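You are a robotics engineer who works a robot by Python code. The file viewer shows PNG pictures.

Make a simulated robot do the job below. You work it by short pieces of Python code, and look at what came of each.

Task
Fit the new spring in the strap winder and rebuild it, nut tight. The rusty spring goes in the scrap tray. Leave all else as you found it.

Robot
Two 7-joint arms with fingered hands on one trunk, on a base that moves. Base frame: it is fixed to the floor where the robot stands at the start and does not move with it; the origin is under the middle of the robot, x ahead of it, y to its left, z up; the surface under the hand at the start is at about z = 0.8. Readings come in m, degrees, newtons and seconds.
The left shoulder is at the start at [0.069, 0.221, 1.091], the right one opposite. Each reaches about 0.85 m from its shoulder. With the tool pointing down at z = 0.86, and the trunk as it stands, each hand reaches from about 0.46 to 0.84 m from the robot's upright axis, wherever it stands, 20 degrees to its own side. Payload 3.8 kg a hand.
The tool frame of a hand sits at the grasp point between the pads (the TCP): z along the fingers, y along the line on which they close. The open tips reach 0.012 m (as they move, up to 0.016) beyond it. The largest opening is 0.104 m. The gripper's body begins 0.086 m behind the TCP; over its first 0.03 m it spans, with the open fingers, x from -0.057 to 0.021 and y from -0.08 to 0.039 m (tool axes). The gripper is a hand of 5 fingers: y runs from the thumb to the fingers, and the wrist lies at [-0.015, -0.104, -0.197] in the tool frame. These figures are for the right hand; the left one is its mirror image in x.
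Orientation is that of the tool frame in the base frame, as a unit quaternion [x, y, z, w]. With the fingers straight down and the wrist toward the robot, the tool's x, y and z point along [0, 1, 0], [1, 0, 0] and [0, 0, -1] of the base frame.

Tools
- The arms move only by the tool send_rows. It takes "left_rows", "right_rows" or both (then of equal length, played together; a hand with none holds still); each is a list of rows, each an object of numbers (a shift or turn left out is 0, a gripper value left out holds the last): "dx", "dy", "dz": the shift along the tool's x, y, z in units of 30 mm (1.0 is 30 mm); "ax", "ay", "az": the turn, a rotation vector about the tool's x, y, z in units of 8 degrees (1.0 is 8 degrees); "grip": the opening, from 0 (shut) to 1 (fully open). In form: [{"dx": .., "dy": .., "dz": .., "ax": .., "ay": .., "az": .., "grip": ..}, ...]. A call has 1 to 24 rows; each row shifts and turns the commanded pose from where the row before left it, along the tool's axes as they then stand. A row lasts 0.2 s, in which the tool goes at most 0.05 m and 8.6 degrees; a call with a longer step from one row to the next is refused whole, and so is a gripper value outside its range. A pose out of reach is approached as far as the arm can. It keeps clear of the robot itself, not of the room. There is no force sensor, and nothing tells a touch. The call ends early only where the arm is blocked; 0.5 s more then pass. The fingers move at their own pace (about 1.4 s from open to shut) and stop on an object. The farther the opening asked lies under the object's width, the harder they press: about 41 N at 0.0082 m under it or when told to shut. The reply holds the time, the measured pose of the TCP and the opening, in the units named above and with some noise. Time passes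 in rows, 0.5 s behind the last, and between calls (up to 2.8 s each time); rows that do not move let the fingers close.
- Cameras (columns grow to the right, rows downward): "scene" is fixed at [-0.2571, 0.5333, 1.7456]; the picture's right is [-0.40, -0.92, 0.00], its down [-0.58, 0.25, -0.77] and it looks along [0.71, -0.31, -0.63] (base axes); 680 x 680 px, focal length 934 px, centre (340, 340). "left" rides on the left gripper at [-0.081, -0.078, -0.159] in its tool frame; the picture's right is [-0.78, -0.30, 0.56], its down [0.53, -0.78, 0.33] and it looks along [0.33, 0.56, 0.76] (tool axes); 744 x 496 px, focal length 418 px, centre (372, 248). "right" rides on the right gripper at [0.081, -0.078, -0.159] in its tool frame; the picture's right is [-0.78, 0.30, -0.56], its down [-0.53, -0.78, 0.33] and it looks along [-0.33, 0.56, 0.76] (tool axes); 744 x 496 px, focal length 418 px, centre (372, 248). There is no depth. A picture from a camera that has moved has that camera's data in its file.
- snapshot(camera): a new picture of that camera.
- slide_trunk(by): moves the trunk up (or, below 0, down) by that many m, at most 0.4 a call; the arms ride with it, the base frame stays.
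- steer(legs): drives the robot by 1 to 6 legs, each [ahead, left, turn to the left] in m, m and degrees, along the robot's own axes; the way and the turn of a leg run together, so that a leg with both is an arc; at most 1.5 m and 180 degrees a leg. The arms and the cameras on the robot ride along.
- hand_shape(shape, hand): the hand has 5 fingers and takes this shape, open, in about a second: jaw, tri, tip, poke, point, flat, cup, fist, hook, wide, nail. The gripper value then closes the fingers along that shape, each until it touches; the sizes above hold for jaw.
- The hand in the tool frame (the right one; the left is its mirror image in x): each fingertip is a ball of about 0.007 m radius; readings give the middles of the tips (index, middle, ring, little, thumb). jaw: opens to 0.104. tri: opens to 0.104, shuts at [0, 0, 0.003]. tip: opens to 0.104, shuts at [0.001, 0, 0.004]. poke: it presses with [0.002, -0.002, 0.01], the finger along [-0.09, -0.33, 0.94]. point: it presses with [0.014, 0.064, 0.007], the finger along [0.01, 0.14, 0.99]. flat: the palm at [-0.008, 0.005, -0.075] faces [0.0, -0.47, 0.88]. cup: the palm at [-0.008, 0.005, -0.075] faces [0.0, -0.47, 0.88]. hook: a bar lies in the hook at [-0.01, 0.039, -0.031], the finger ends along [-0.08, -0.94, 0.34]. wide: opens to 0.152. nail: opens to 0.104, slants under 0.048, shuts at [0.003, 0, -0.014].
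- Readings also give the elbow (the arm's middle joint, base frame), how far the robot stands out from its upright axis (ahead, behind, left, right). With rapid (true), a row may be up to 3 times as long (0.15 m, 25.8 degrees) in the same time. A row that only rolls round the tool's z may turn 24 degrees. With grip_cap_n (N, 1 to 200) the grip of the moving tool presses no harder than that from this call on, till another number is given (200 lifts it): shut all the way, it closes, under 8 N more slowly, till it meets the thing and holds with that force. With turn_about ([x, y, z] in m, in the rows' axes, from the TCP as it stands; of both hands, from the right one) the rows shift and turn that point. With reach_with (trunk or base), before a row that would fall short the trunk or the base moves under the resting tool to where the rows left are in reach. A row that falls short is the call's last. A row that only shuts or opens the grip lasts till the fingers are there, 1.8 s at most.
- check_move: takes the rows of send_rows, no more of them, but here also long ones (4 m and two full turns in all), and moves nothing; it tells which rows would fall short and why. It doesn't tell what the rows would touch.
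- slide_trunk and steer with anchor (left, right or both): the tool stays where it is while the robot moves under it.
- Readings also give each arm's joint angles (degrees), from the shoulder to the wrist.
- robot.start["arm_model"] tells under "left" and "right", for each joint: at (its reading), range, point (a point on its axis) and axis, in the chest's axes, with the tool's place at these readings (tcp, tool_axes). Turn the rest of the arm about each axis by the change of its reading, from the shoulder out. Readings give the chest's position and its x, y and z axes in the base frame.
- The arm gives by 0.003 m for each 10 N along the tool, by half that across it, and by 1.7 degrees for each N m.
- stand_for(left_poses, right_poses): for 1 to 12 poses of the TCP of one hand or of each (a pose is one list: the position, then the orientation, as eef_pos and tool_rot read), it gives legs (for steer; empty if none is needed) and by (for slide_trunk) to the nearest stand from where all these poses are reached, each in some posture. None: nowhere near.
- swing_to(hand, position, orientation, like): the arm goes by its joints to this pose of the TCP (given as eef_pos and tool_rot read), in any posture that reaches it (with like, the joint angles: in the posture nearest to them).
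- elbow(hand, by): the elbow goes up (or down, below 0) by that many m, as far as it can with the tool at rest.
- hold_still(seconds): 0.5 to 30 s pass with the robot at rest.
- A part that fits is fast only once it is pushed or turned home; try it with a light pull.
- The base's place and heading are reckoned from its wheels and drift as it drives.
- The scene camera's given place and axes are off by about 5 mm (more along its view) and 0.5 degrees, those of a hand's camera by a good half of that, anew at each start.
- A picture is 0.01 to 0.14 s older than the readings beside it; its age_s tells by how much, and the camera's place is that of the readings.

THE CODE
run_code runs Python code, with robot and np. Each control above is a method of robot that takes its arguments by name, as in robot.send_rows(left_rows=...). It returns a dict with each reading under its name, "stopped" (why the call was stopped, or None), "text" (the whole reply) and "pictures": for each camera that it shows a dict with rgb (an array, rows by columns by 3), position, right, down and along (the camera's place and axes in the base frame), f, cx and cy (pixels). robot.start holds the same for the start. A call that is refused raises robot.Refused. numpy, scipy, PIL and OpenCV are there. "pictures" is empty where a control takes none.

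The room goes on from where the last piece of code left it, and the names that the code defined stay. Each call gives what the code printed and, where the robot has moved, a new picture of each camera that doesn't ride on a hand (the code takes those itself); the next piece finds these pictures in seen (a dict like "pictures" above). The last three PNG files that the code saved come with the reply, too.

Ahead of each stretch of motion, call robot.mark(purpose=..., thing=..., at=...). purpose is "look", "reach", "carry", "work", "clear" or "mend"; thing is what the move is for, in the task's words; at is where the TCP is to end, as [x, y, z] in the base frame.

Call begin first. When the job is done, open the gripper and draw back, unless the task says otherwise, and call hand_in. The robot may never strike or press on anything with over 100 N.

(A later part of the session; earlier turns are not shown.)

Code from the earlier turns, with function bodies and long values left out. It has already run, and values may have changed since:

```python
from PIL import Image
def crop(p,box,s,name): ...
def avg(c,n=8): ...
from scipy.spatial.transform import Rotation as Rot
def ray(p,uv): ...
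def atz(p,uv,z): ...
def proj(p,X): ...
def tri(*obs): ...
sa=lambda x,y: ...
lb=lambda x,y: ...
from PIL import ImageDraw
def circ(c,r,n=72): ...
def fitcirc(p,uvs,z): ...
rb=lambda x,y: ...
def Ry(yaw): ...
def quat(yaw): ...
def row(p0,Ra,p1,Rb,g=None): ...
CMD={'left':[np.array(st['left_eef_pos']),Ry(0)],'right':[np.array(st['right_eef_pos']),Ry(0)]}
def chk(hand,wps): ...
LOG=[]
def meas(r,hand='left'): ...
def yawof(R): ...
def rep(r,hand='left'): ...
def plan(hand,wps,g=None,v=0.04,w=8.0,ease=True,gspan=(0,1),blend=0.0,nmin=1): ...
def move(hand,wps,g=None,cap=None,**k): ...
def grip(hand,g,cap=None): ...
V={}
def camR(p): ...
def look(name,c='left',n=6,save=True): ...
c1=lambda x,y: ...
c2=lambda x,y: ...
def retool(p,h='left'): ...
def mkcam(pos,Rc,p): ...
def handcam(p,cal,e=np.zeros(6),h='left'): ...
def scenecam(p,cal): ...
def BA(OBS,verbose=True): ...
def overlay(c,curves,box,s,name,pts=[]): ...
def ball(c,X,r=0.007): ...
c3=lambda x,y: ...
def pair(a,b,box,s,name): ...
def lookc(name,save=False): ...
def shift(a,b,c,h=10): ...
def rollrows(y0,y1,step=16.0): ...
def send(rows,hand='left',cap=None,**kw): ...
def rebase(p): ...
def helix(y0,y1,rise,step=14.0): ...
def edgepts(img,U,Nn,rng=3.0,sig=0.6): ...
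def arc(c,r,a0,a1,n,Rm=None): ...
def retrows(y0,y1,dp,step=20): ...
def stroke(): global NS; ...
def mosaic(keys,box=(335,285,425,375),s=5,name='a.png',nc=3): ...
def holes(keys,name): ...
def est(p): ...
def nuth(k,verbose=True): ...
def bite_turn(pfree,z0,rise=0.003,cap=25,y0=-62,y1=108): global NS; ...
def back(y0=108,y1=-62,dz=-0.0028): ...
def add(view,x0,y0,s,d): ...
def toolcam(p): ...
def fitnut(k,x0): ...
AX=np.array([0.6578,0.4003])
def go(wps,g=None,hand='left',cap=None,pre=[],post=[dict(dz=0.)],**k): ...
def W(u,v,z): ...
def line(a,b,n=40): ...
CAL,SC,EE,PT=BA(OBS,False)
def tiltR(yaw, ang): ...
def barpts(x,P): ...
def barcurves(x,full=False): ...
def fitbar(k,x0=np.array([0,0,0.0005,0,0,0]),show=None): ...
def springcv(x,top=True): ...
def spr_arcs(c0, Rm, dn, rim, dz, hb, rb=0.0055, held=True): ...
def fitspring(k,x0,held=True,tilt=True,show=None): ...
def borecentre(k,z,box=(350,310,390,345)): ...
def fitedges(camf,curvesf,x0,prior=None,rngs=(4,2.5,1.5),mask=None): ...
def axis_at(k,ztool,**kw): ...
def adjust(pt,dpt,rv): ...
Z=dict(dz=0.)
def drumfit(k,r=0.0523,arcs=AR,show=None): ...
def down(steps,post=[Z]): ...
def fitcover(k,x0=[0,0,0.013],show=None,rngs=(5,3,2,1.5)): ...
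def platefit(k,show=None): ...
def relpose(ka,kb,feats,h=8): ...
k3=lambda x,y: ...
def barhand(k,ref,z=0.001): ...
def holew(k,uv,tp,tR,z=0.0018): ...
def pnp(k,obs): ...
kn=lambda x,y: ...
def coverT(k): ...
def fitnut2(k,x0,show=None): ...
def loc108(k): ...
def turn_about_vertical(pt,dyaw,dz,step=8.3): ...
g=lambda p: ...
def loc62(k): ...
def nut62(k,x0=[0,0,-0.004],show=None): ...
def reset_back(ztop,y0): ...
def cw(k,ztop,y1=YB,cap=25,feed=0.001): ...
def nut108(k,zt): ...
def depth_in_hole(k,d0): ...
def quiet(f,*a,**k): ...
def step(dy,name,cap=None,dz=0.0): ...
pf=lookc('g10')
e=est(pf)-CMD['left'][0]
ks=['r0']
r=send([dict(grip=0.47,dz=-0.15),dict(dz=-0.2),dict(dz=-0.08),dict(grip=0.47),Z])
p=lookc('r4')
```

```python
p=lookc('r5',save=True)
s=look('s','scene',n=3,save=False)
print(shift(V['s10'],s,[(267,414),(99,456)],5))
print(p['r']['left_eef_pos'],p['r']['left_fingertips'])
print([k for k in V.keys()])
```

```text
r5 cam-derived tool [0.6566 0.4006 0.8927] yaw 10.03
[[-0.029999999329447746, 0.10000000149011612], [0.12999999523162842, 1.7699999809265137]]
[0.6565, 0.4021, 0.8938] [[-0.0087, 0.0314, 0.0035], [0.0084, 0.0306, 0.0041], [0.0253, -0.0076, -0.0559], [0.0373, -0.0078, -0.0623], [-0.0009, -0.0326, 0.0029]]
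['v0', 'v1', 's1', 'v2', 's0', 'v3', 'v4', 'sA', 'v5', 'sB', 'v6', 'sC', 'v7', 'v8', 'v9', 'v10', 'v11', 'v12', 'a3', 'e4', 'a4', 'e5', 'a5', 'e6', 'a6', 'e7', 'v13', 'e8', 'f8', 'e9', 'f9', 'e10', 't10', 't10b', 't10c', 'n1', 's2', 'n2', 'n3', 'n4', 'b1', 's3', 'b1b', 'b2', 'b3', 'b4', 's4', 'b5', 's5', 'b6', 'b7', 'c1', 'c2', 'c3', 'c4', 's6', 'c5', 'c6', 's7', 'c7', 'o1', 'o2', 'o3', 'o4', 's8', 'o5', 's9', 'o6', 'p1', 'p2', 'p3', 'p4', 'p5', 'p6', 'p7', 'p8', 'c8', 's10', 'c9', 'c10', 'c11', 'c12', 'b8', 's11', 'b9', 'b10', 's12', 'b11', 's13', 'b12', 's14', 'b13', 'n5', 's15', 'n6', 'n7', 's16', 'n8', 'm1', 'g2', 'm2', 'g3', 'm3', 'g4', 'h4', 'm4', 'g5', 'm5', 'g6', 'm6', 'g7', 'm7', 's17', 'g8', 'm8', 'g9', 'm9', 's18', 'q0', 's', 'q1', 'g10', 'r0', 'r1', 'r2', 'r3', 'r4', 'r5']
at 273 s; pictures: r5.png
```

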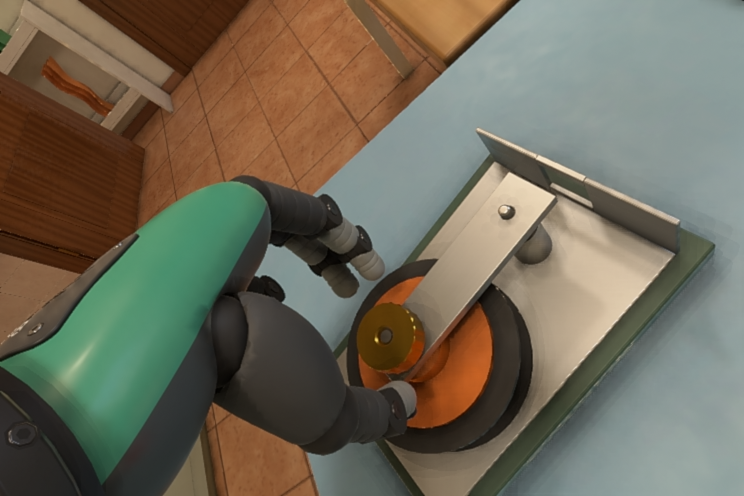

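```python
a=V['s10']; b=V['s']
im=Image.new('RGB',(1500,750))
box=(70,330,320,580)
im.paste(Image.fromarray(a['rgb']).crop(box).resize((750,750),Image.BICUBIC),(0,0)); im.paste(Image.fromarray(b['rgb']).crop(box).resize((750,750),Image.BICUBIC),(750,0)); im.save('cmp.png')
p=V['r5']
x0=p['tR'].T@(np.array([0.6583,0.4006,0.8852])-p['tp_raw']); print(x0)
for x00 in [x0, x0+np.array([0,-0.003,0])]:
    x,e=fitnut2('r5',x00,show='fit.png'); print(x,e, p['tp_raw']+p['tR']@x[:3])
mosaic(['r0','r1','r2','r3','r4','r5'],(335,285,435,385),5,3,'a.png') if False else mosaic(['r0','r1','r2','r3','r4','r5'],(335,285,435,385),5,'a.png',3)
```

```text
[-0.0003  0.0017  0.0075]
[-0.0025 -0.0022  0.0016 -0.0558  0.0075] 0.5109857451235595 [0.6549 0.3977 0.8911]
[-0.0003 -0.0022  0.0086 -0.0051 -0.0043] 0.10911677766792244 [0.6545 0.3999 0.8841]
at 273 s; pictures: cmp.png, fit.png, a.png
```

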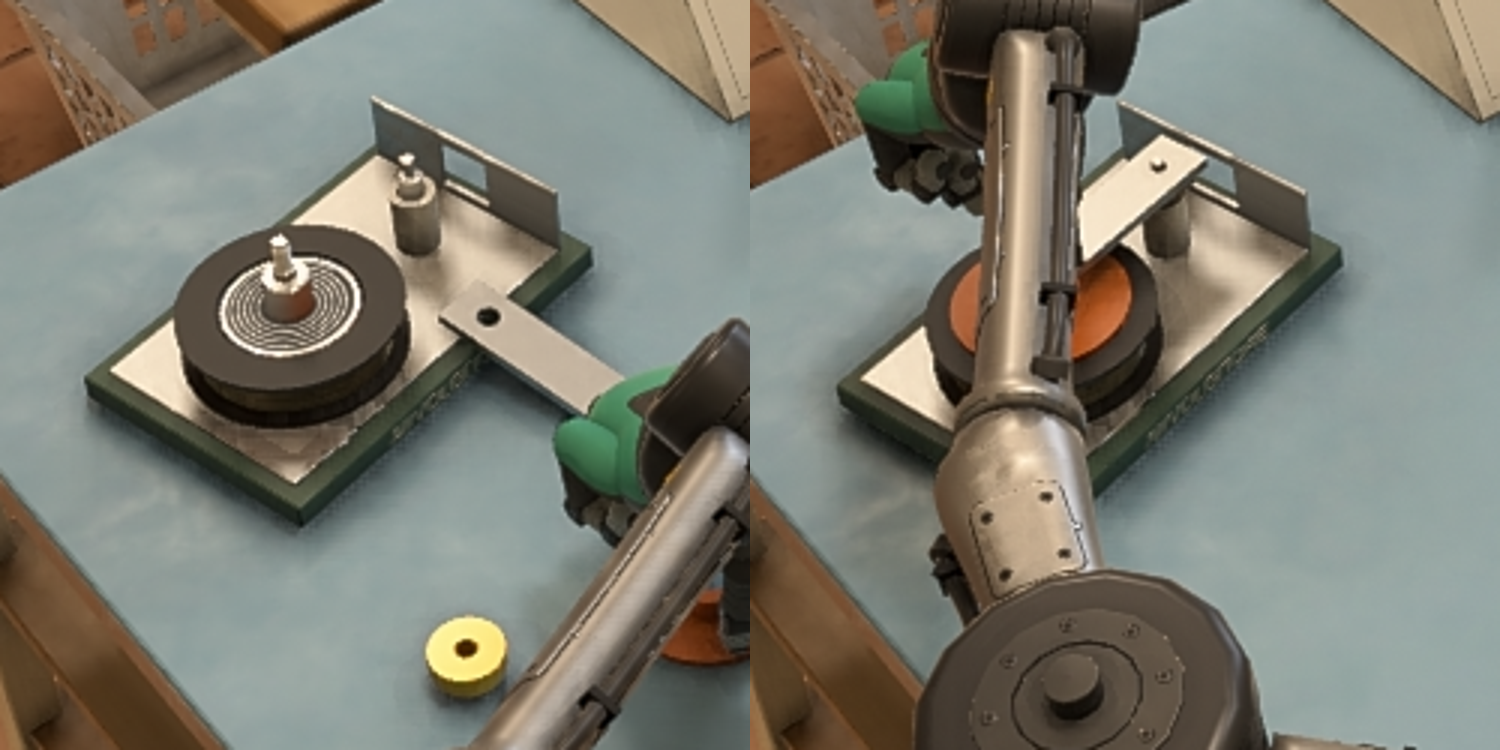

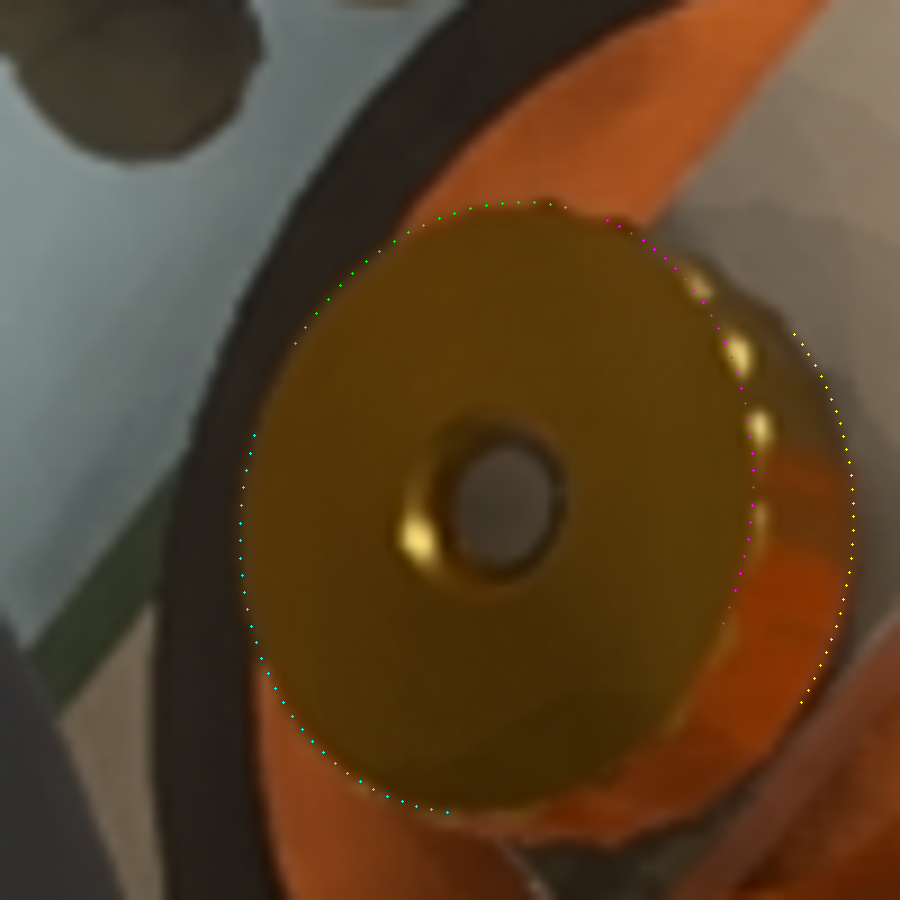

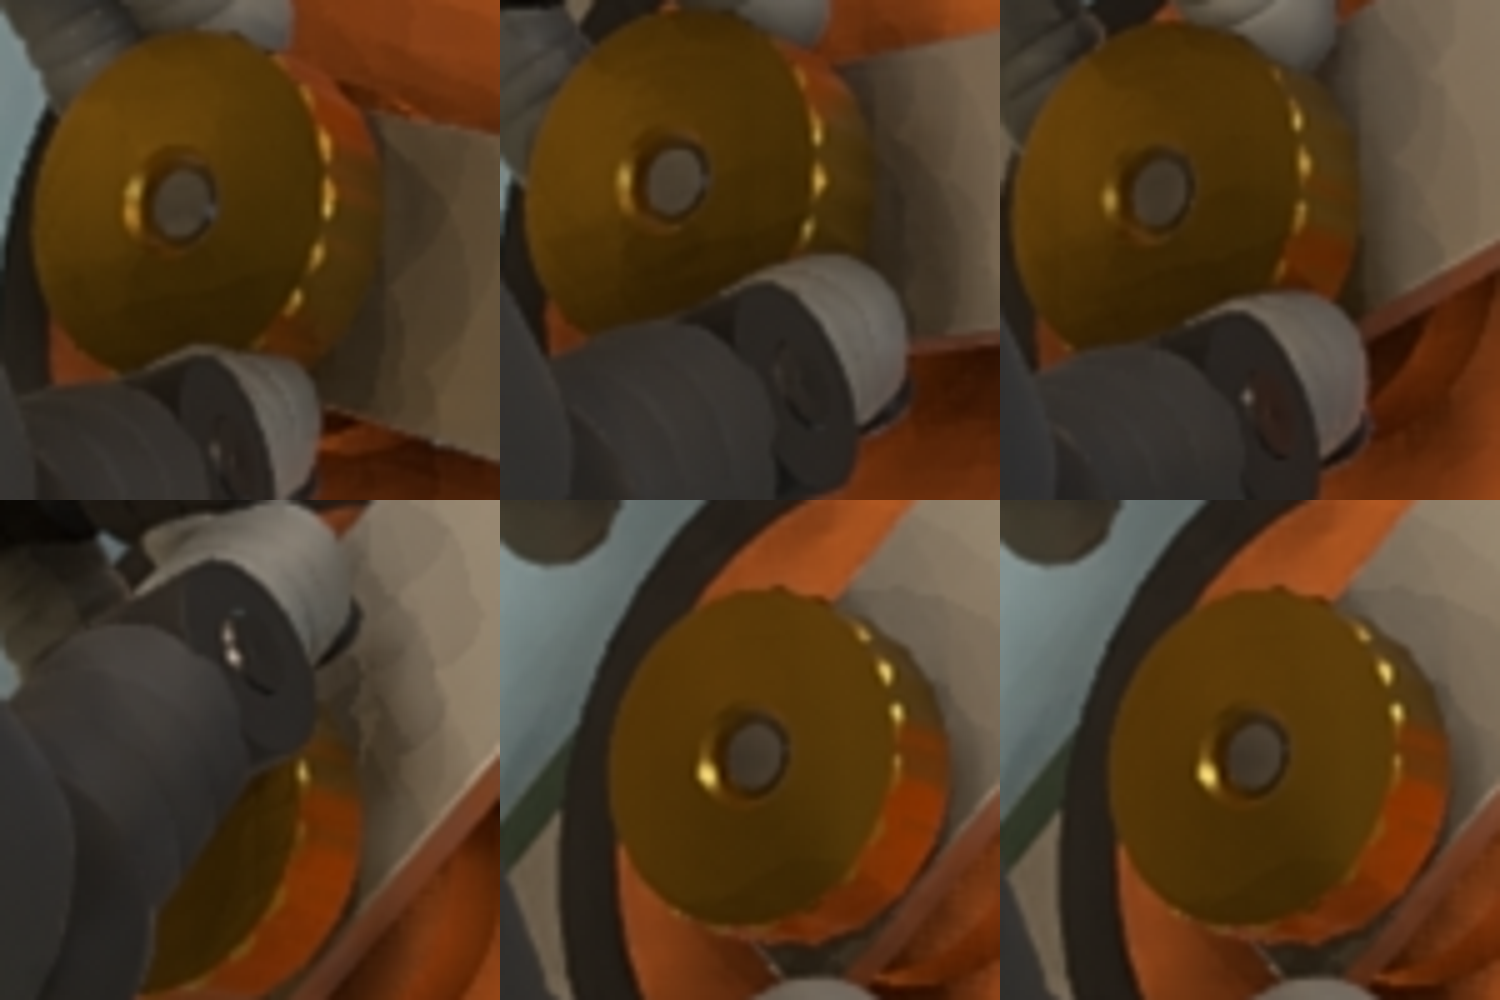

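```python
pts=[(267,414),(99,456),(195,363),(255,394),(255,410),(205,383),(107,453),(240,438)]
print(shift(V['s10'],V['s'],pts,4))
print(shift(V['s10'],V['s'],pts,7))
print(shift(V['s18'],V['s'],pts,5))
print(shift(V['s10'],V['s18'],pts,5))
print(shift(V['s0'],V['s10'],pts,5))
im=Image.new('RGB',(1500,1000))
for j,k in enumerate(['s10','s']):
    for i,c in enumerate([(267,414),(99,456),(195,363)]):
        t=Image.fromarray(V[k]['rgb']).crop((c[0]-25,c[1]-25,c[0]+25,c[1]+25)).resize((500,500),Image.BICUBIC)
        d=ImageDraw.Draw(t); d.line([250,0,250,500],fill='red'); d.line([0,250,500,250],fill='red')
        im.paste(t,(500*i,500*j))
im.save('cmp.png')
```

```text
[[-0.03999999910593033, 0.09000000357627869], [0.15000000596046448, 1.909999966621399], [-0.8399999737739563, 0.75], [-0.1899999976158142, 0.550000011920929], [0.2199999988079071, 0.2800000011920929], [25.850000381469727, -56.54999923706055], [0.6100000143051147, 2.569999933242798], [16.969999313354492, 17.219999313354492]]
[[-0.019999999552965164, 0.10999999940395355], [0.10000000149011612, 1.8200000524520874], [-1.2699999809265137, 0.49000000953674316], [-0.15000000596046448, 0.46000000834465027], [0.11999999731779099, 0.2199999988079071], [16.020000457763672, -6.75], [0.6000000238418579, 2.4700000286102295], [8.100000381469727, 13.130000114440918]]
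[[-0.009999999776482582, 0.10000000149011612], [0.6100000143051147, 2.640000104904175], [-1.0800000429153442, 0.6399999856948853], [-0.27000001072883606, 0.38999998569488525], [0.10999999940395355, 0.23999999463558197], [-0.33000001311302185, 0.6800000071525574], [0.5699999928474426, 2.569999933242798], [0.8600000143051147, 0.25999999046325684]]
[[-0.019999999552965164, -0.0], [-0.46000000834465027, -0.7400000095367432], [0.029999999329447746, -0.03999999910593033], [0.05000000074505806, 0.10999999940395355], [0.07999999821186066, 0.009999999776482582], [25.219999313354492, -22.06999969482422], [0.019999999552965164, -0.03999999910593033], [9.739999771118164, 13.09000015258789]]
[[348.17999267578125, -237.91000366210938], [0.0, 0.05999999865889549], [85.51000213623047, 47.36000061035156], [369.6300048828125, 53.560001373291016], [129.6199951171875, -491.69000244140625], [-11.050000190734863, 7.489999771118164], [-0.009999999776482582, -0.0], [20.959999084472656, 31.079999923706055]]
at 273 s; pictures: cmp.png
```

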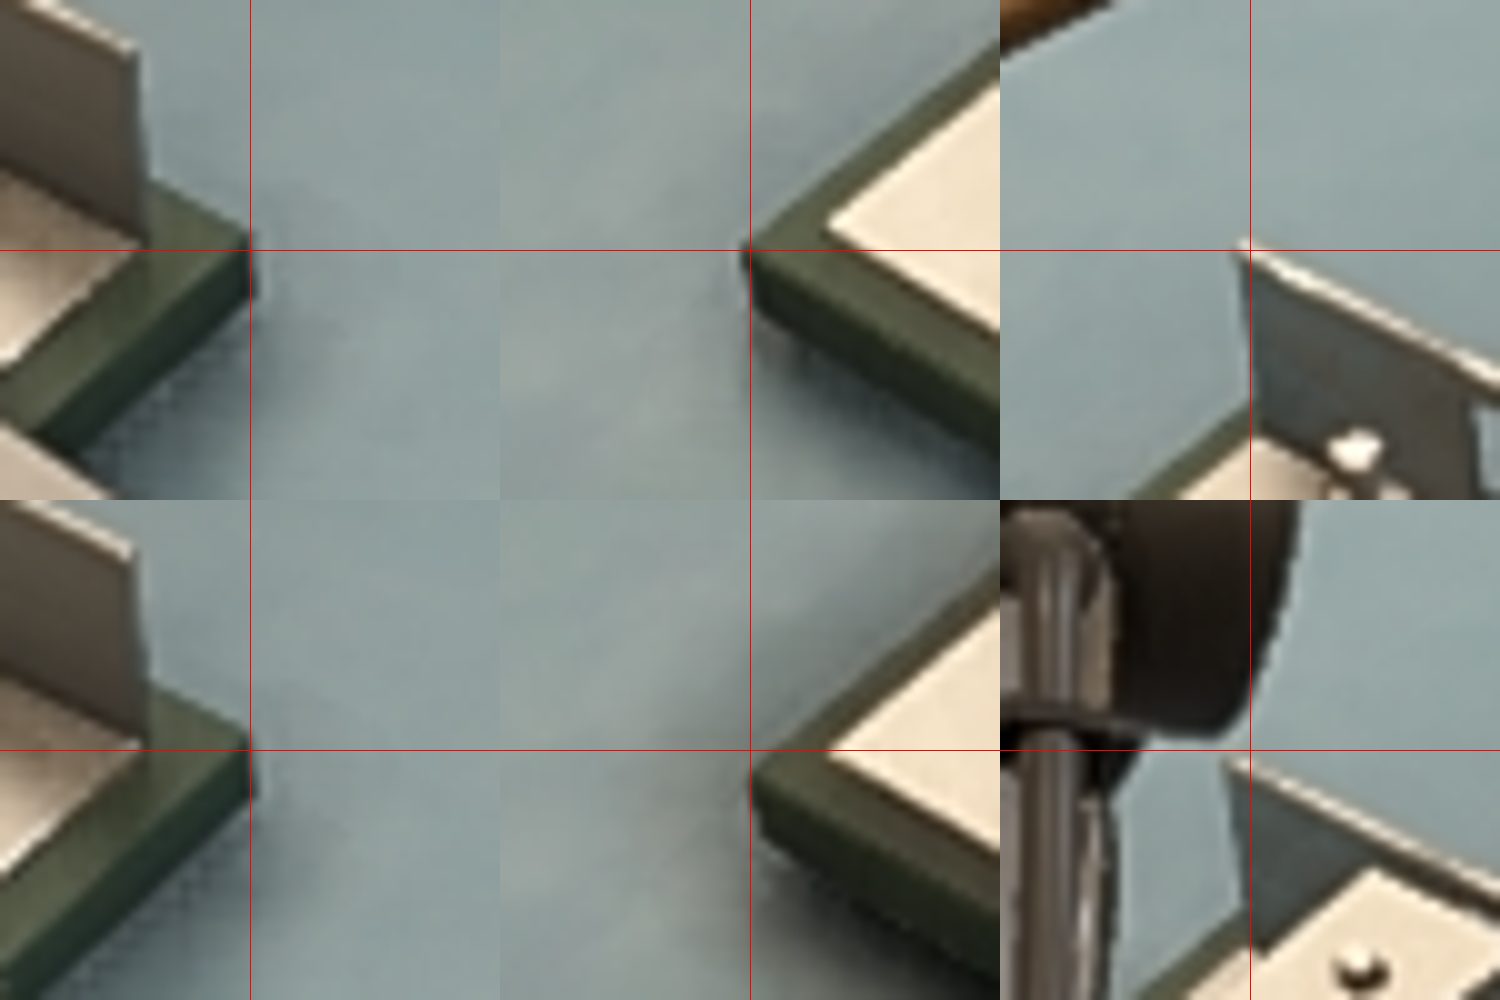

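```python
from scipy.ndimage import map_coordinates
def knurl(k,x0,r=0.0157,dz=0.0002,a0=135,a1=235,plot=None):
    x,e=fitnut2(k,x0); Tc=toolcam(V[k]); Rm=Rot.from_rotvec([x[3],x[4],0]).as_matrix()
    g=V[k]['rgb'].astype(float)[:,:,1]
    an=np.linspace(a0,a1,201); prof=[]
    for rr in np.linspace(r-0.0007,r+0.0007,5):
        u=proj(Tc,arc(x[:3]+Rm[:,2]*dz,rr,a0,a1,201,Rm)); prof.append(map_coordinates(g,[u[:,1]-0.5,u[:,0]-0.5],order=3))
    pr=np.max(prof,0)
    from scipy.signal import find_peaks
    pk,_=find_peaks(pr,prominence=8,distance=16)
    out=[]
    for i in pk:
        lo,hi=max(0,i-8),min(201,i+9); w=np.clip(pr[lo:hi]-pr[lo:hi].min(),0,None)**2
        out.append((round(float((an[lo:hi]*w).sum()/w.sum()),1),int(pr[i])))
    return x,e,out
for k,x0 in [('r5',(-0.0003,-0.0022,0.0086)),('r4',(-0.0003,-0.0022,0.0086)),('r0',(0,0,-0.0035)),('r1',(0.001,0.001,-0.0035)),('r2',(0.001,0.0,-0.0035)),('g10',(0,0,-0.003)),('q1',(0,0,-0.003)),('q0',(0,0,-0.003)),('m9',(0,0,-0.003))]:
    try:
        x,e,o=knurl(k,np.array(x0)); print(k,'yaw %.1f'%yawof(V[k]['tR']),(x[:3]*1000).round(1),round(e,2),o)
    except Exception as ex: print(k,ex)
for r in LOG[-12:]:
    f=r['left_fingertips']; print(round(r.get('time',r.get('t',0)),1) if 'time' in r or 't' in r else '',r['left_eef_pos'],round(yawof(meas(r)[1]),1),f[0],f[1],f[4])
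```

```text
r5 yaw 10.0 [-0.3 -2.2  8.6] 0.11 [(164.8, 128), (180.4, 199), (194.5, 194), (210.5, 111)]
r4 yaw 10.0 [-0.3 -2.2  8.6] 0.13 [(164.8, 127), (180.3, 196), (194.4, 190), (210.5, 108)]
r0 yaw 69.8 [-1.   0.5 -3.4] 0.17 [(143.1, 75), (156.3, 75), (172.8, 92), (190.4, 131), (209.8, 154), (224.4, 124)]
r1 yaw 50.3 [ -5.   -2.9 -13.8] 0.36 [(157.2, 59), (172.6, 86), (191.8, 147), (205.7, 153), (219.9, 124)]
r2 yaw 30.2 [ 0.1  1.8 -4.8] 0.14 [(145.4, 72), (168.9, 74), (186.3, 152), (200.2, 142), (214.9, 107), (232.7, 69)]
g10 yaw 70.1 [-0.3  0.6 -3.1] 0.12 [(145.0, 68), (154.7, 65), (164.1, 68), (181.0, 103), (196.7, 128), (216.2, 146), (229.6, 132)]
q1 yaw -57.9 [-0.9  1.5 -4.7] 0.14 [(175.6, 178)]
q0 yaw -28.7 [-1.3  1.2 -5. ] 0.12 [(147.4, 129), (162.1, 133), (173.4, 186), (193.2, 97), (210.8, 88), (227.9, 85)]
m9 yaw 0.0 [-1.4  1.3 -5. ] 0.12 [(163.4, 134), (178.3, 197), (192.0, 190), (210.6, 91), (228.3, 83)]
248.4 [0.6584, 0.4, 0.8839] 106.1 [-0.0083, 0.0304, 0.0043] [0.0091, 0.0311, 0.0044] [0.0, -0.0299, 0.003]
252.0 [0.6585, 0.3997, 0.8809] -57.7 [-0.0105, 0.0177, 0.0039] [0.0099, 0.0173, 0.0027] [0.0016, -0.02, 0.0022]
255.9 [0.6568, 0.4013, 0.8825] 106.0 [-0.0091, 0.0306, 0.0045] [0.009, 0.031, 0.0051] [0.0, -0.0321, 0.0031]
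258.9 [0.6555, 0.4014, 0.8804] 0.1 [-0.0085, 0.0185, 0.0029] [0.0095, 0.0181, 0.0016] [-0.0005, -0.0185, 0.0016]
260.2 [0.6568, 0.4017, 0.8801] -28.7 [-0.0095, 0.0201, 0.0028] [0.0095, 0.0181, 0.0016] [-0.0005, -0.0185, 0.0016]
261.8 [0.6572, 0.4013, 0.8805] -57.7 [-0.009, 0.0191, 0.0025] [0.0095, 0.0181, 0.0016] [-0.0002, -0.0174, 0.0019]
265.2 [0.6586, 0.4003, 0.8829] 70.1 [-0.0092, 0.0295, 0.0038] [0.0094, 0.03, 0.004] [-0.0005, -0.0332, 0.0029]
267.2 [0.6571, 0.3986, 0.8822] 70.0 [-0.0096, 0.0179, 0.0031] [0.0039, 0.0187, 0.0037] [0.0029, -0.0192, 0.0022]
268.4 [0.6544, 0.3995, 0.8821] 50.4 [-0.0138, 0.0181, 0.0025] [0.0093, 0.0187, 0.0027] [-0.0067, -0.0168, 0.0028]
269.9 [0.6554, 0.398, 0.8822] 30.4 [-0.0173, 0.0122, 0.0018] [0.01, 0.0197, 0.0025] [-0.0016, -0.0177, 0.0016]
271.4 [0.666, 0.3948, 0.8831] 9.7 [-0.011, 0.0064, 0.0023] [0.0096, 0.0125, 0.0018] [-0.0152, 0.0051, -0.0044]
272.9 [0.6565, 0.4021, 0.8938] 10.0 [-0.0087, 0.0314, 0.0035] [0.0084, 0.0306, 0.0041] [-0.0009, -0.0326, 0.0029]
at 273 s; pictures: none, as the robot has not moved
```

```python
AXC=np.array([0.6555,0.3997])
robot.mark(purpose='reach',thing='nut',at=[0.6555,0.3997,0.8822])
p,R=CMD['left']; tgt=np.array([*AXC,0.8822])
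mid=np.array([*AXC,0.889])
rows=[row(p,R,mid,R),row(mid,R,tgt,R),Z]
r=send(rows)
lookc('u0'); x,e,o=knurl('u0',np.array([-0.0003,0.0,-0.0035])); print((x[:3]*1000).round(1),e,o)
mosaic(['r5','u0'],(325,275,435,385),6,'a.png',2)
```

```text
t 273.9 stop None pos [0.6541 0.4004 0.8826] yaw 10.0 err mm [-1.4  0.7  0.4] rot err [-0.07 -0.09 -0.02] w 0.0498
u0 cam-derived tool [0.6542 0.399  0.882 ] yaw 9.98
[-0.2  0.2 -3.4] 0.13639776217504496 [(166.4, 139), (180.7, 202), (194.7, 182), (210.6, 126)]
at 274 s; pictures: scene, a.png
```

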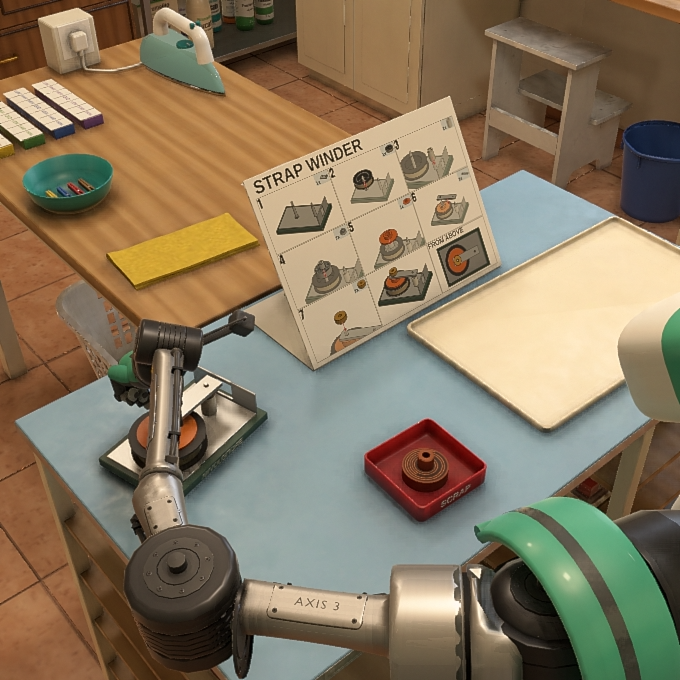

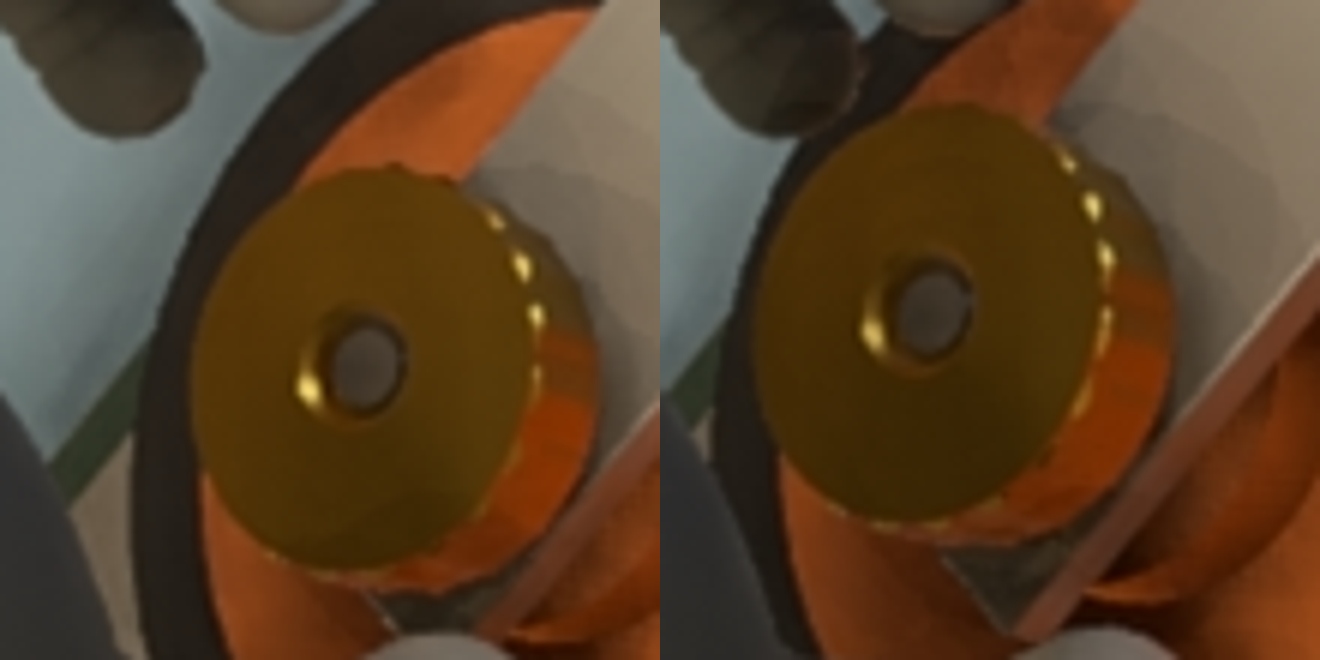

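```python
robot.mark(purpose='work',thing='nut',at=[0.6555,0.3997,0.8822])
S0=V['s']
def chk(name,r):
    f=r['left_fingertips']; print('tips',f[0],f[1],f[4])
    quiet(lookc,name); x,e,o=knurl(name,np.array([-0.0003,0.0005,-0.0037])); print(name,'yaw %.1f'%yawof(V[name]['tR']),(x[:3]*1000).round(1),round(e,2),o)
    s=look('s_','scene',n=3,save=False); print('base',np.round(shift(S0,s,[(267,414),(107,455)],4),2).tolist())
r=send([dict(grip=0.0)],cap=30); chk('u1',r)
f=r['left_fingertips']
if abs(f[4][0])<0.004 and f[4][1]<-0.015:
    r=send(helix(10,2,0,9)+[Z]); chk('u2',r)
    mosaic(['u0','u1','u2'],(325,275,435,385),5,'a.png',3)
```

```text
t 275.4 stop None pos [0.654  0.4002 0.8823] yaw 10.0 err mm [-1.5  0.5  0.1] rot err [-0.24 -0.1  -0.02] w 0.0252
tips [-0.0091, 0.0195, 0.0035] [0.0093, 0.0192, 0.0041] [-0.0006, -0.0197, 0.0036]
u1 yaw 10.0 [ 0.1  0.2 -3.1] 0.12 [(147.7, 70), (164.5, 102), (180.0, 171), (193.7, 194), (211.5, 100), (231.2, 97)]
base [[-0.01, -0.0], [0.01, 0.01]]
t 276.5 stop None pos [0.6545 0.4008 0.8815] yaw 2.3 err mm [-1.   1.1 -0.7] rot err [0.08 0.08 0.27] w 0.0212
tips [-0.009, 0.0186, 0.0042] [0.0091, 0.0176, 0.0037] [-0.0022, -0.0197, 0.0028]
u2 yaw 2.2 [-0.8 -0.1 -3.4] 0.13 [(163.1, 138), (177.7, 213), (190.9, 196), (208.2, 108), (228.2, 85)]
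base [[-0.01, 0.01], [-0.0, 0.01]]
at 277 s; pictures: scene, a.png
```

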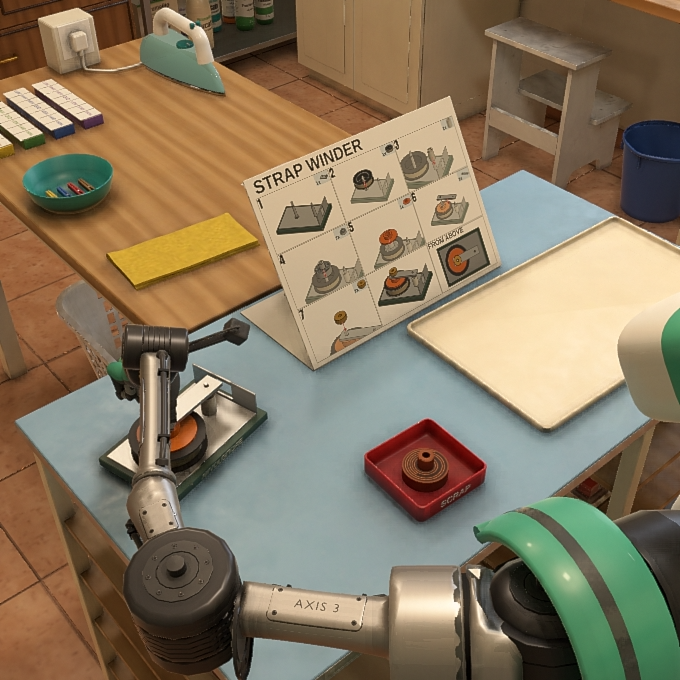

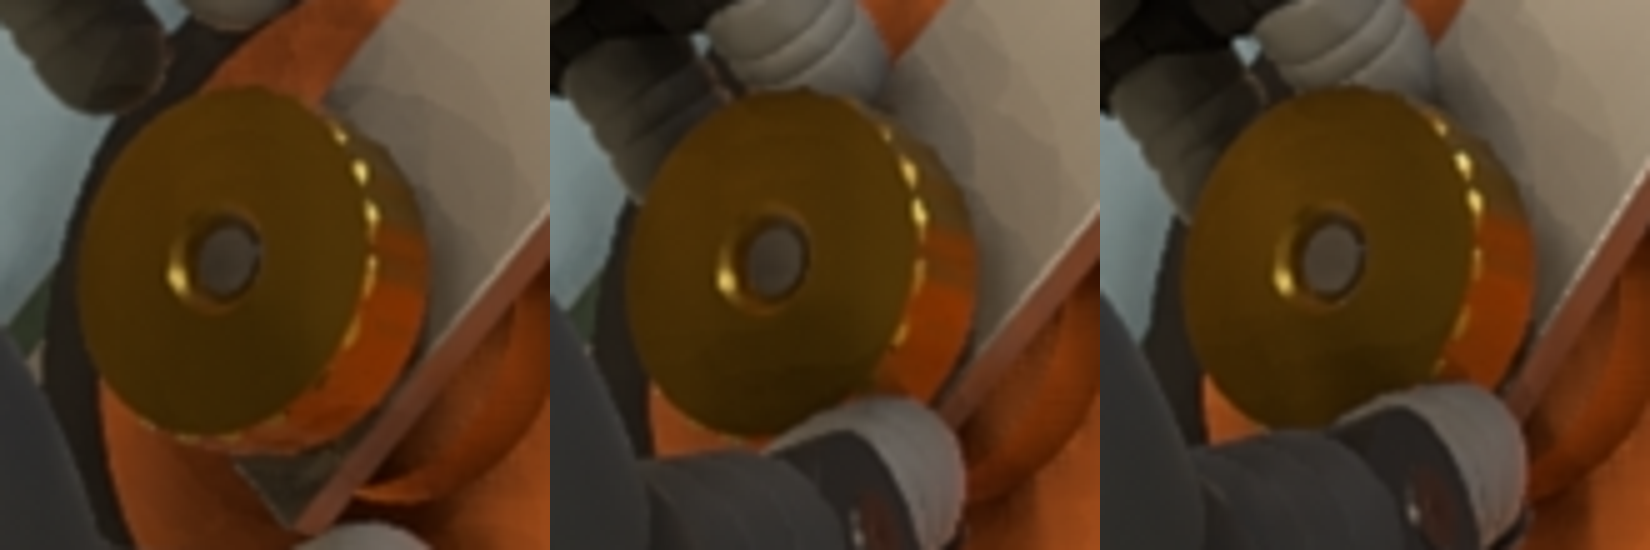

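```python
keys=['u2']
for i in range(3,7):
    y0=yawof(CMD['left'][1]); r=send(helix(y0,y0-8,0,9)+[Z]); chk('u%d'%i,r); keys.append('u%d'%i)
    f=r['left_fingertips']
    if f[4][0]<-0.0045 or f[0][0]<-0.0135 or f[4][1]>-0.016: break
mosaic(keys,(325,275,435,385),5,'a.png',3)
```

```text
t 277.9 stop None pos [0.6539 0.4011 0.8813] yaw -5.6 err mm [-1.6  1.4 -0.9] rot err [ 0.15 -0.17  0.41] w 0.0205
tips [-0.009, 0.0186, 0.0042] [0.011, 0.0169, 0.0041] [-0.001, -0.0207, 0.0028]
u3 yaw -5.6 [-0.   0.4 -3.5] 0.11 [(145.6, 114), (162.5, 169), (177.4, 221), (191.4, 177), (209.2, 79), (229.3, 104)]
base [[-0.01, 0.01], [-0.01, 0.01]]
t 278.6 stop None pos [0.6539 0.4011 0.8812] yaw -13.5 err mm [-1.6  1.4 -1. ] rot err [ 0.14 -0.18  0.51] w 0.0205
tips [-0.009, 0.0186, 0.0042] [0.011, 0.0169, 0.0041] [-0.0001, -0.0199, 0.0027]
u4 yaw -13.5 [ 0.2  0.4 -3.8] 0.13 [(145.2, 93), (163.0, 186), (176.3, 203), (191.5, 174), (211.7, 76), (230.5, 78)]
base [[-0.01, 0.0], [-0.02, 0.01]]
t 279.4 stop None pos [0.6555 0.4017 0.8812] yaw -21.3 err mm [ 0.  2. -1.] rot err [-0.16 -0.38  0.65] w 0.0196
tips [-0.009, 0.0186, 0.0042] [0.0113, 0.0152, 0.0032] [0.0051, -0.0186, 0.0022]
u5 yaw -21.3 [-1.5 -0.2 -4.3] 0.08 [(142.3, 114), (158.5, 202), (172.0, 191), (188.4, 111), (209.3, 78), (228.2, 80)]
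base [[0.01, 0.0], [0.0, 0.01]]
t 280.1 stop None pos [0.6551 0.4033 0.882 ] yaw -29.0 err mm [-0.4  3.6 -0.2] rot err [-0.03 -0.41  1.02] w 0.0204
tips [-0.0074, 0.0189, 0.0039] [0.0105, 0.015, 0.0038] [0.0018, -0.0187, 0.0021]
u6 yaw -29.1 [ -5.4  -3.6 -11.6] 0.23 [(153.0, 190), (166.4, 201), (181.5, 132), (202.6, 80), (220.1, 80)]
base [[0.02, -0.01], [25.04, -1.72]]
at 280 s; pictures: scene, a.png
```

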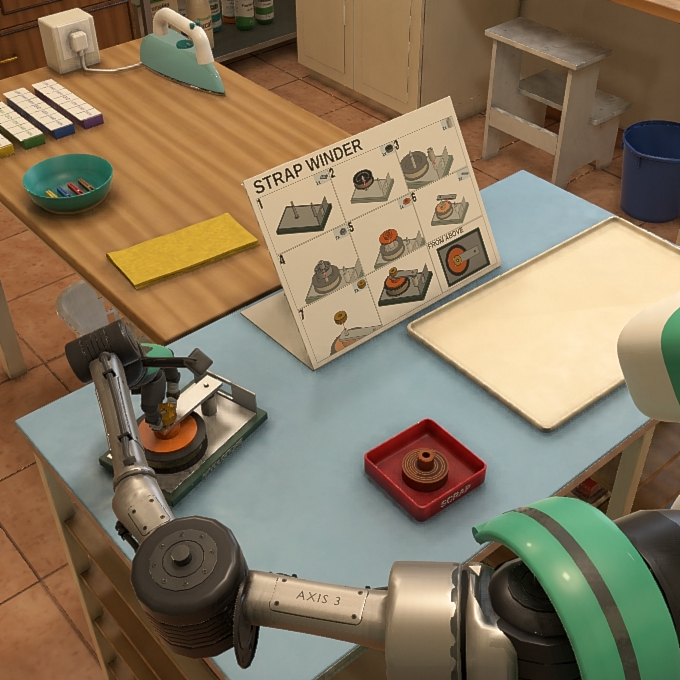

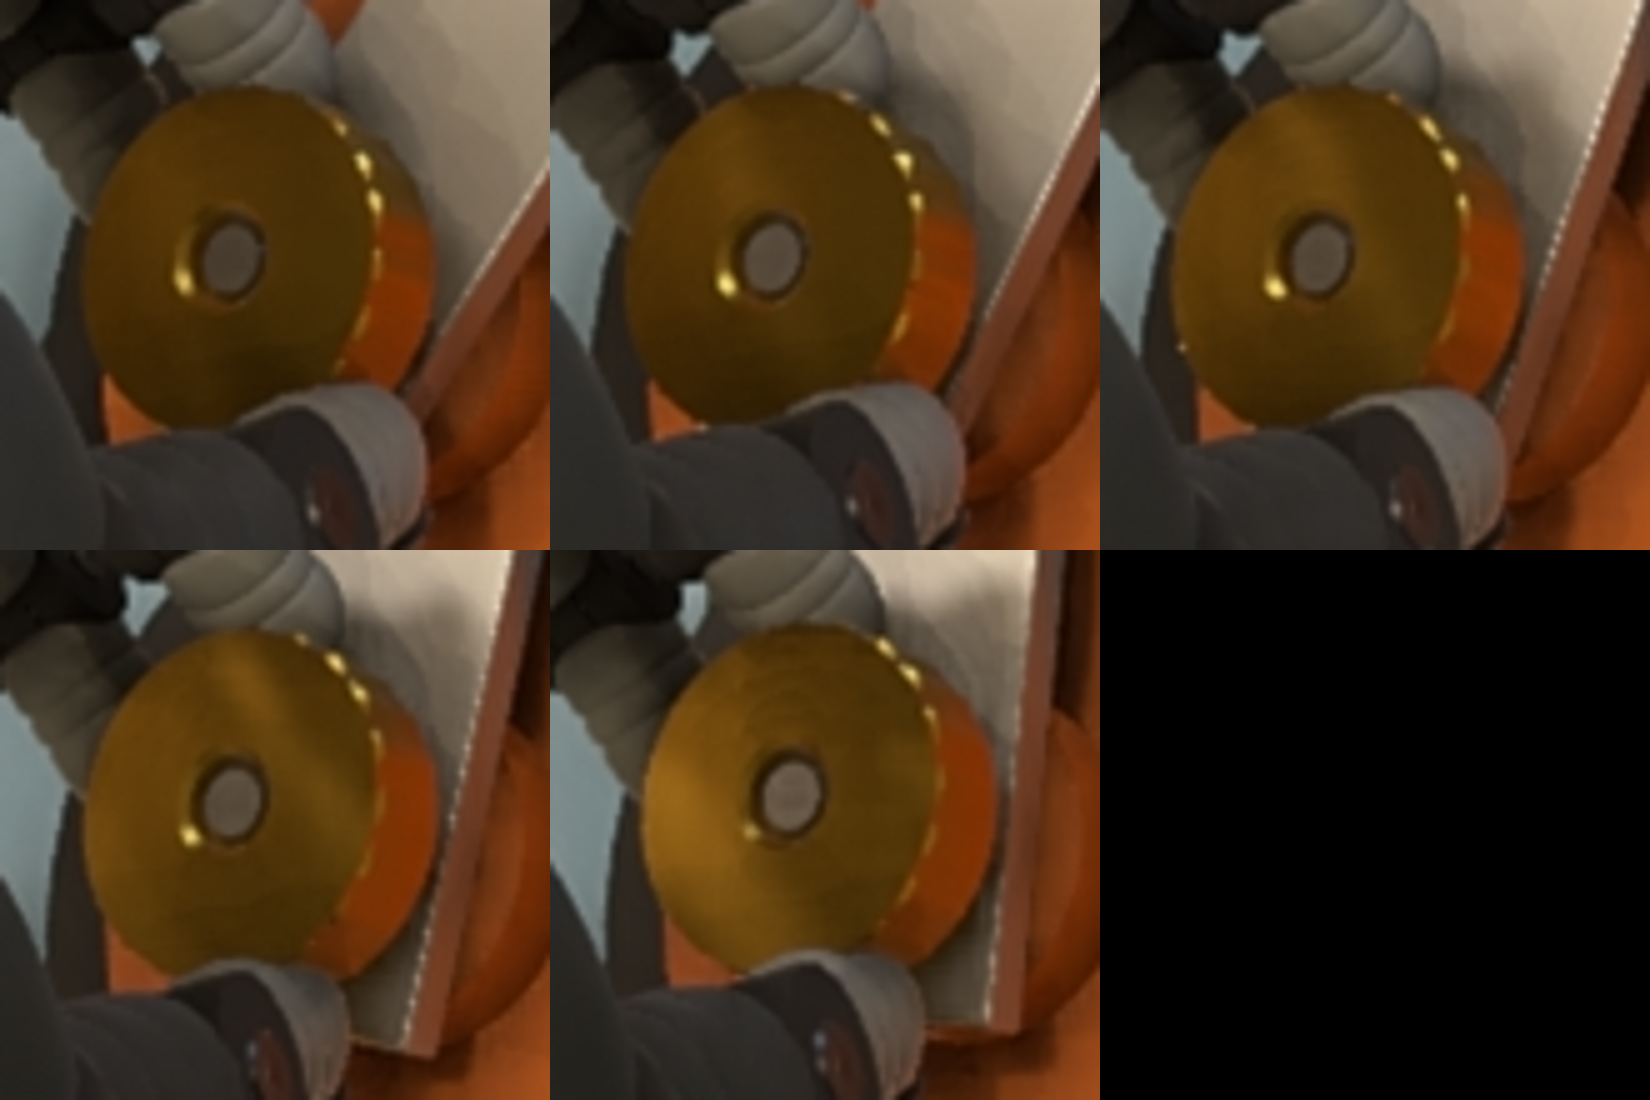

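```python
for x0 in [(-0.002,0.001,-0.0035),(-0.0025,0.0005,-0.004),(-0.003,0.001,-0.003)]:
    x,e,o=knurl('u6',np.array(x0)); print((x[:3]*1000).round(1),np.degrees(x[3:]).round(1),round(e,2),o)
lookc('u6b'); x,e,o=knurl('u6b',np.array((-0.002,0.001,-0.0035))); print((x[:3]*1000).round(1),round(e,2),o)
for k in ['u0','u1','u2','u3','u4','u5','u6','u6b']:
    print(k,V[k]['tp_raw'],round(yawof(V[k]['tR'])-yawof(V[k]['cmdR']),2), np.round(V[k]['r']['left_eef_pos'],4))
s=look('s_','scene',n=4,save=False); print(np.round(shift(S0,s,[(267,414),(195,365),(255,394),(206,385),(171,503)],4),2).tolist())
# lag in free strokes for comparison
for k in ['m5','m6','m7','m8','m9','q0','q1','g10','r0','r1','r2','r3','r5']:
    if 'cmdR' in V[k]: print(k,round(yawof(V[k]['cmdR']),1),round(yawof(V[k]['tR'])-yawof(V[k]['cmdR']),2),((V[k]['tp_raw']-V[k]['cmd'])*1000).round(1))
```

```text
[-2.6 -0.1 -4.3] [-0.6 -0.7] 0.12 [(153.7, 190), (167.3, 197), (182.6, 131), (204.2, 80), (222.2, 79)]
[-2.6 -0.1 -4.3] [-0.6 -0.7] 0.12 [(153.7, 190), (167.3, 197), (182.6, 131), (204.2, 80), (222.2, 79)]
[-2.6 -0.1 -4.3] [-0.6 -0.7] 0.12 [(153.7, 190), (167.3, 197), (182.6, 131), (204.2, 80), (222.2, 79)]
u6b cam-derived tool [0.6555 0.4025 0.881 ] yaw -29.07
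[-2.6 -0.1 -4.3] 0.12 [(153.7, 201), (167.2, 208), (182.6, 139), (204.1, 86), (221.1, 84)]
u0 [0.6542 0.399  0.882 ] -0.02 [0.6541 0.4004 0.8826]
u1 [0.654  0.3987 0.8817] 0.0 [0.654  0.4002 0.8823]
u2 [0.6546 0.4011 0.8811] 0.24 [0.6545 0.4008 0.8815]
u3 [0.6535 0.3989 0.881 ] 0.39 [0.6539 0.4011 0.8813]
u4 [0.6546 0.4002 0.8815] 0.53 [0.6539 0.4011 0.8812]
u5 [0.6549 0.4022 0.8811] 0.69 [0.6555 0.4017 0.8812]
u6 [0.6555 0.4025 0.881 ] 0.93 [0.6551 0.4033 0.882 ]
u6b [0.6555 0.4025 0.881 ] 0.93 [0.6551 0.4033 0.882 ]
[[0.01, -0.01], [0.61, -18.07], [-0.04, 0.0], [0.08, 0.09], [-15.92, -5.93]]
m5 -58.0 0.21 [0.9 1.5 0.7]
m6 -58.0 -0.19 [ 0.5  0.4 -0.1]
m7 -58.0 0.31 [3.2 2.9 0.7]
m8 -58.0 0.25 [1.7 0.7 0.3]
m9 -0.0 0.03 [-1.5  1.5 -0. ]
q0 -29.0 0.25 [-1.5  1.2 -2.7]
q1 -58.0 0.1 [ 0.5  1.  -1.4]
g10 70.0 0.11 [ 0.5 -0.2  1.7]
r0 70.0 -0.17 [-0.8 -0.8  0.1]
r1 50.0 0.26 [-3.7 -0.5 -0.1]
r2 30.0 0.23 [-1.9 -1.5  0.4]
r3 10.0 -0.51 [ 7.6 -3.2  0.3]
r5 10.0 0.03 [-1.4  0.6 -2.1]
at 280 s; pictures: none, as the robot has not moved
```

```python
def chk(name,r,x0=(-0.0025,0.0,-0.004)):
    f=r['left_fingertips']; print('tips',f[0],f[1],f[4])
    quiet(lookc,name)
    best=min([knurl(name,np.array(x0)+np.array(d)) for d in [(0,0,0),(0.002,0,0),(-0.002,0,0),(0,0.0015,0),(0,-0.0015,0)]],key=lambda t:t[1]+abs(t[0][2]+0.004)*50)
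    x,e,o=best; print(name,'yaw %.1f'%yawof(V[name]['tR']),(x[:3]*1000).round(1),round(e,2),o)
    s=look('s_','scene',n=3,save=False); print('base',np.round(shift(S0,s,[(267,414),(255,394),(206,385)],4),2).tolist())
y0=yawof(CMD['left'][1]); r=send(helix(y0,y0-8,0,9)+[Z]); chk('u7',r)
mosaic(['u5','u6','u7'],(325,275,435,385),5,'a.png',3)
```

```text
t 281.0 stop None pos [0.6572 0.4033 0.8819] yaw -37.0 err mm [ 1.7  3.6 -0.3] rot err [-0.01 -0.51  0.98] w 0.0197
tips [-0.0085, 0.0193, 0.0034] [0.0092, 0.0148, 0.0034] [0.0003, -0.0189, 0.003]
u7 yaw -37.1 [-4.1  0.1 -4.1] 0.13 [(149.7, 194), (164.1, 196), (179.9, 98), (200.3, 91), (218.1, 95)]
base [[0.01, -0.01], [-0.05, 0.0], [0.08, 0.1]]
at 281 s; pictures: scene, a.png
```

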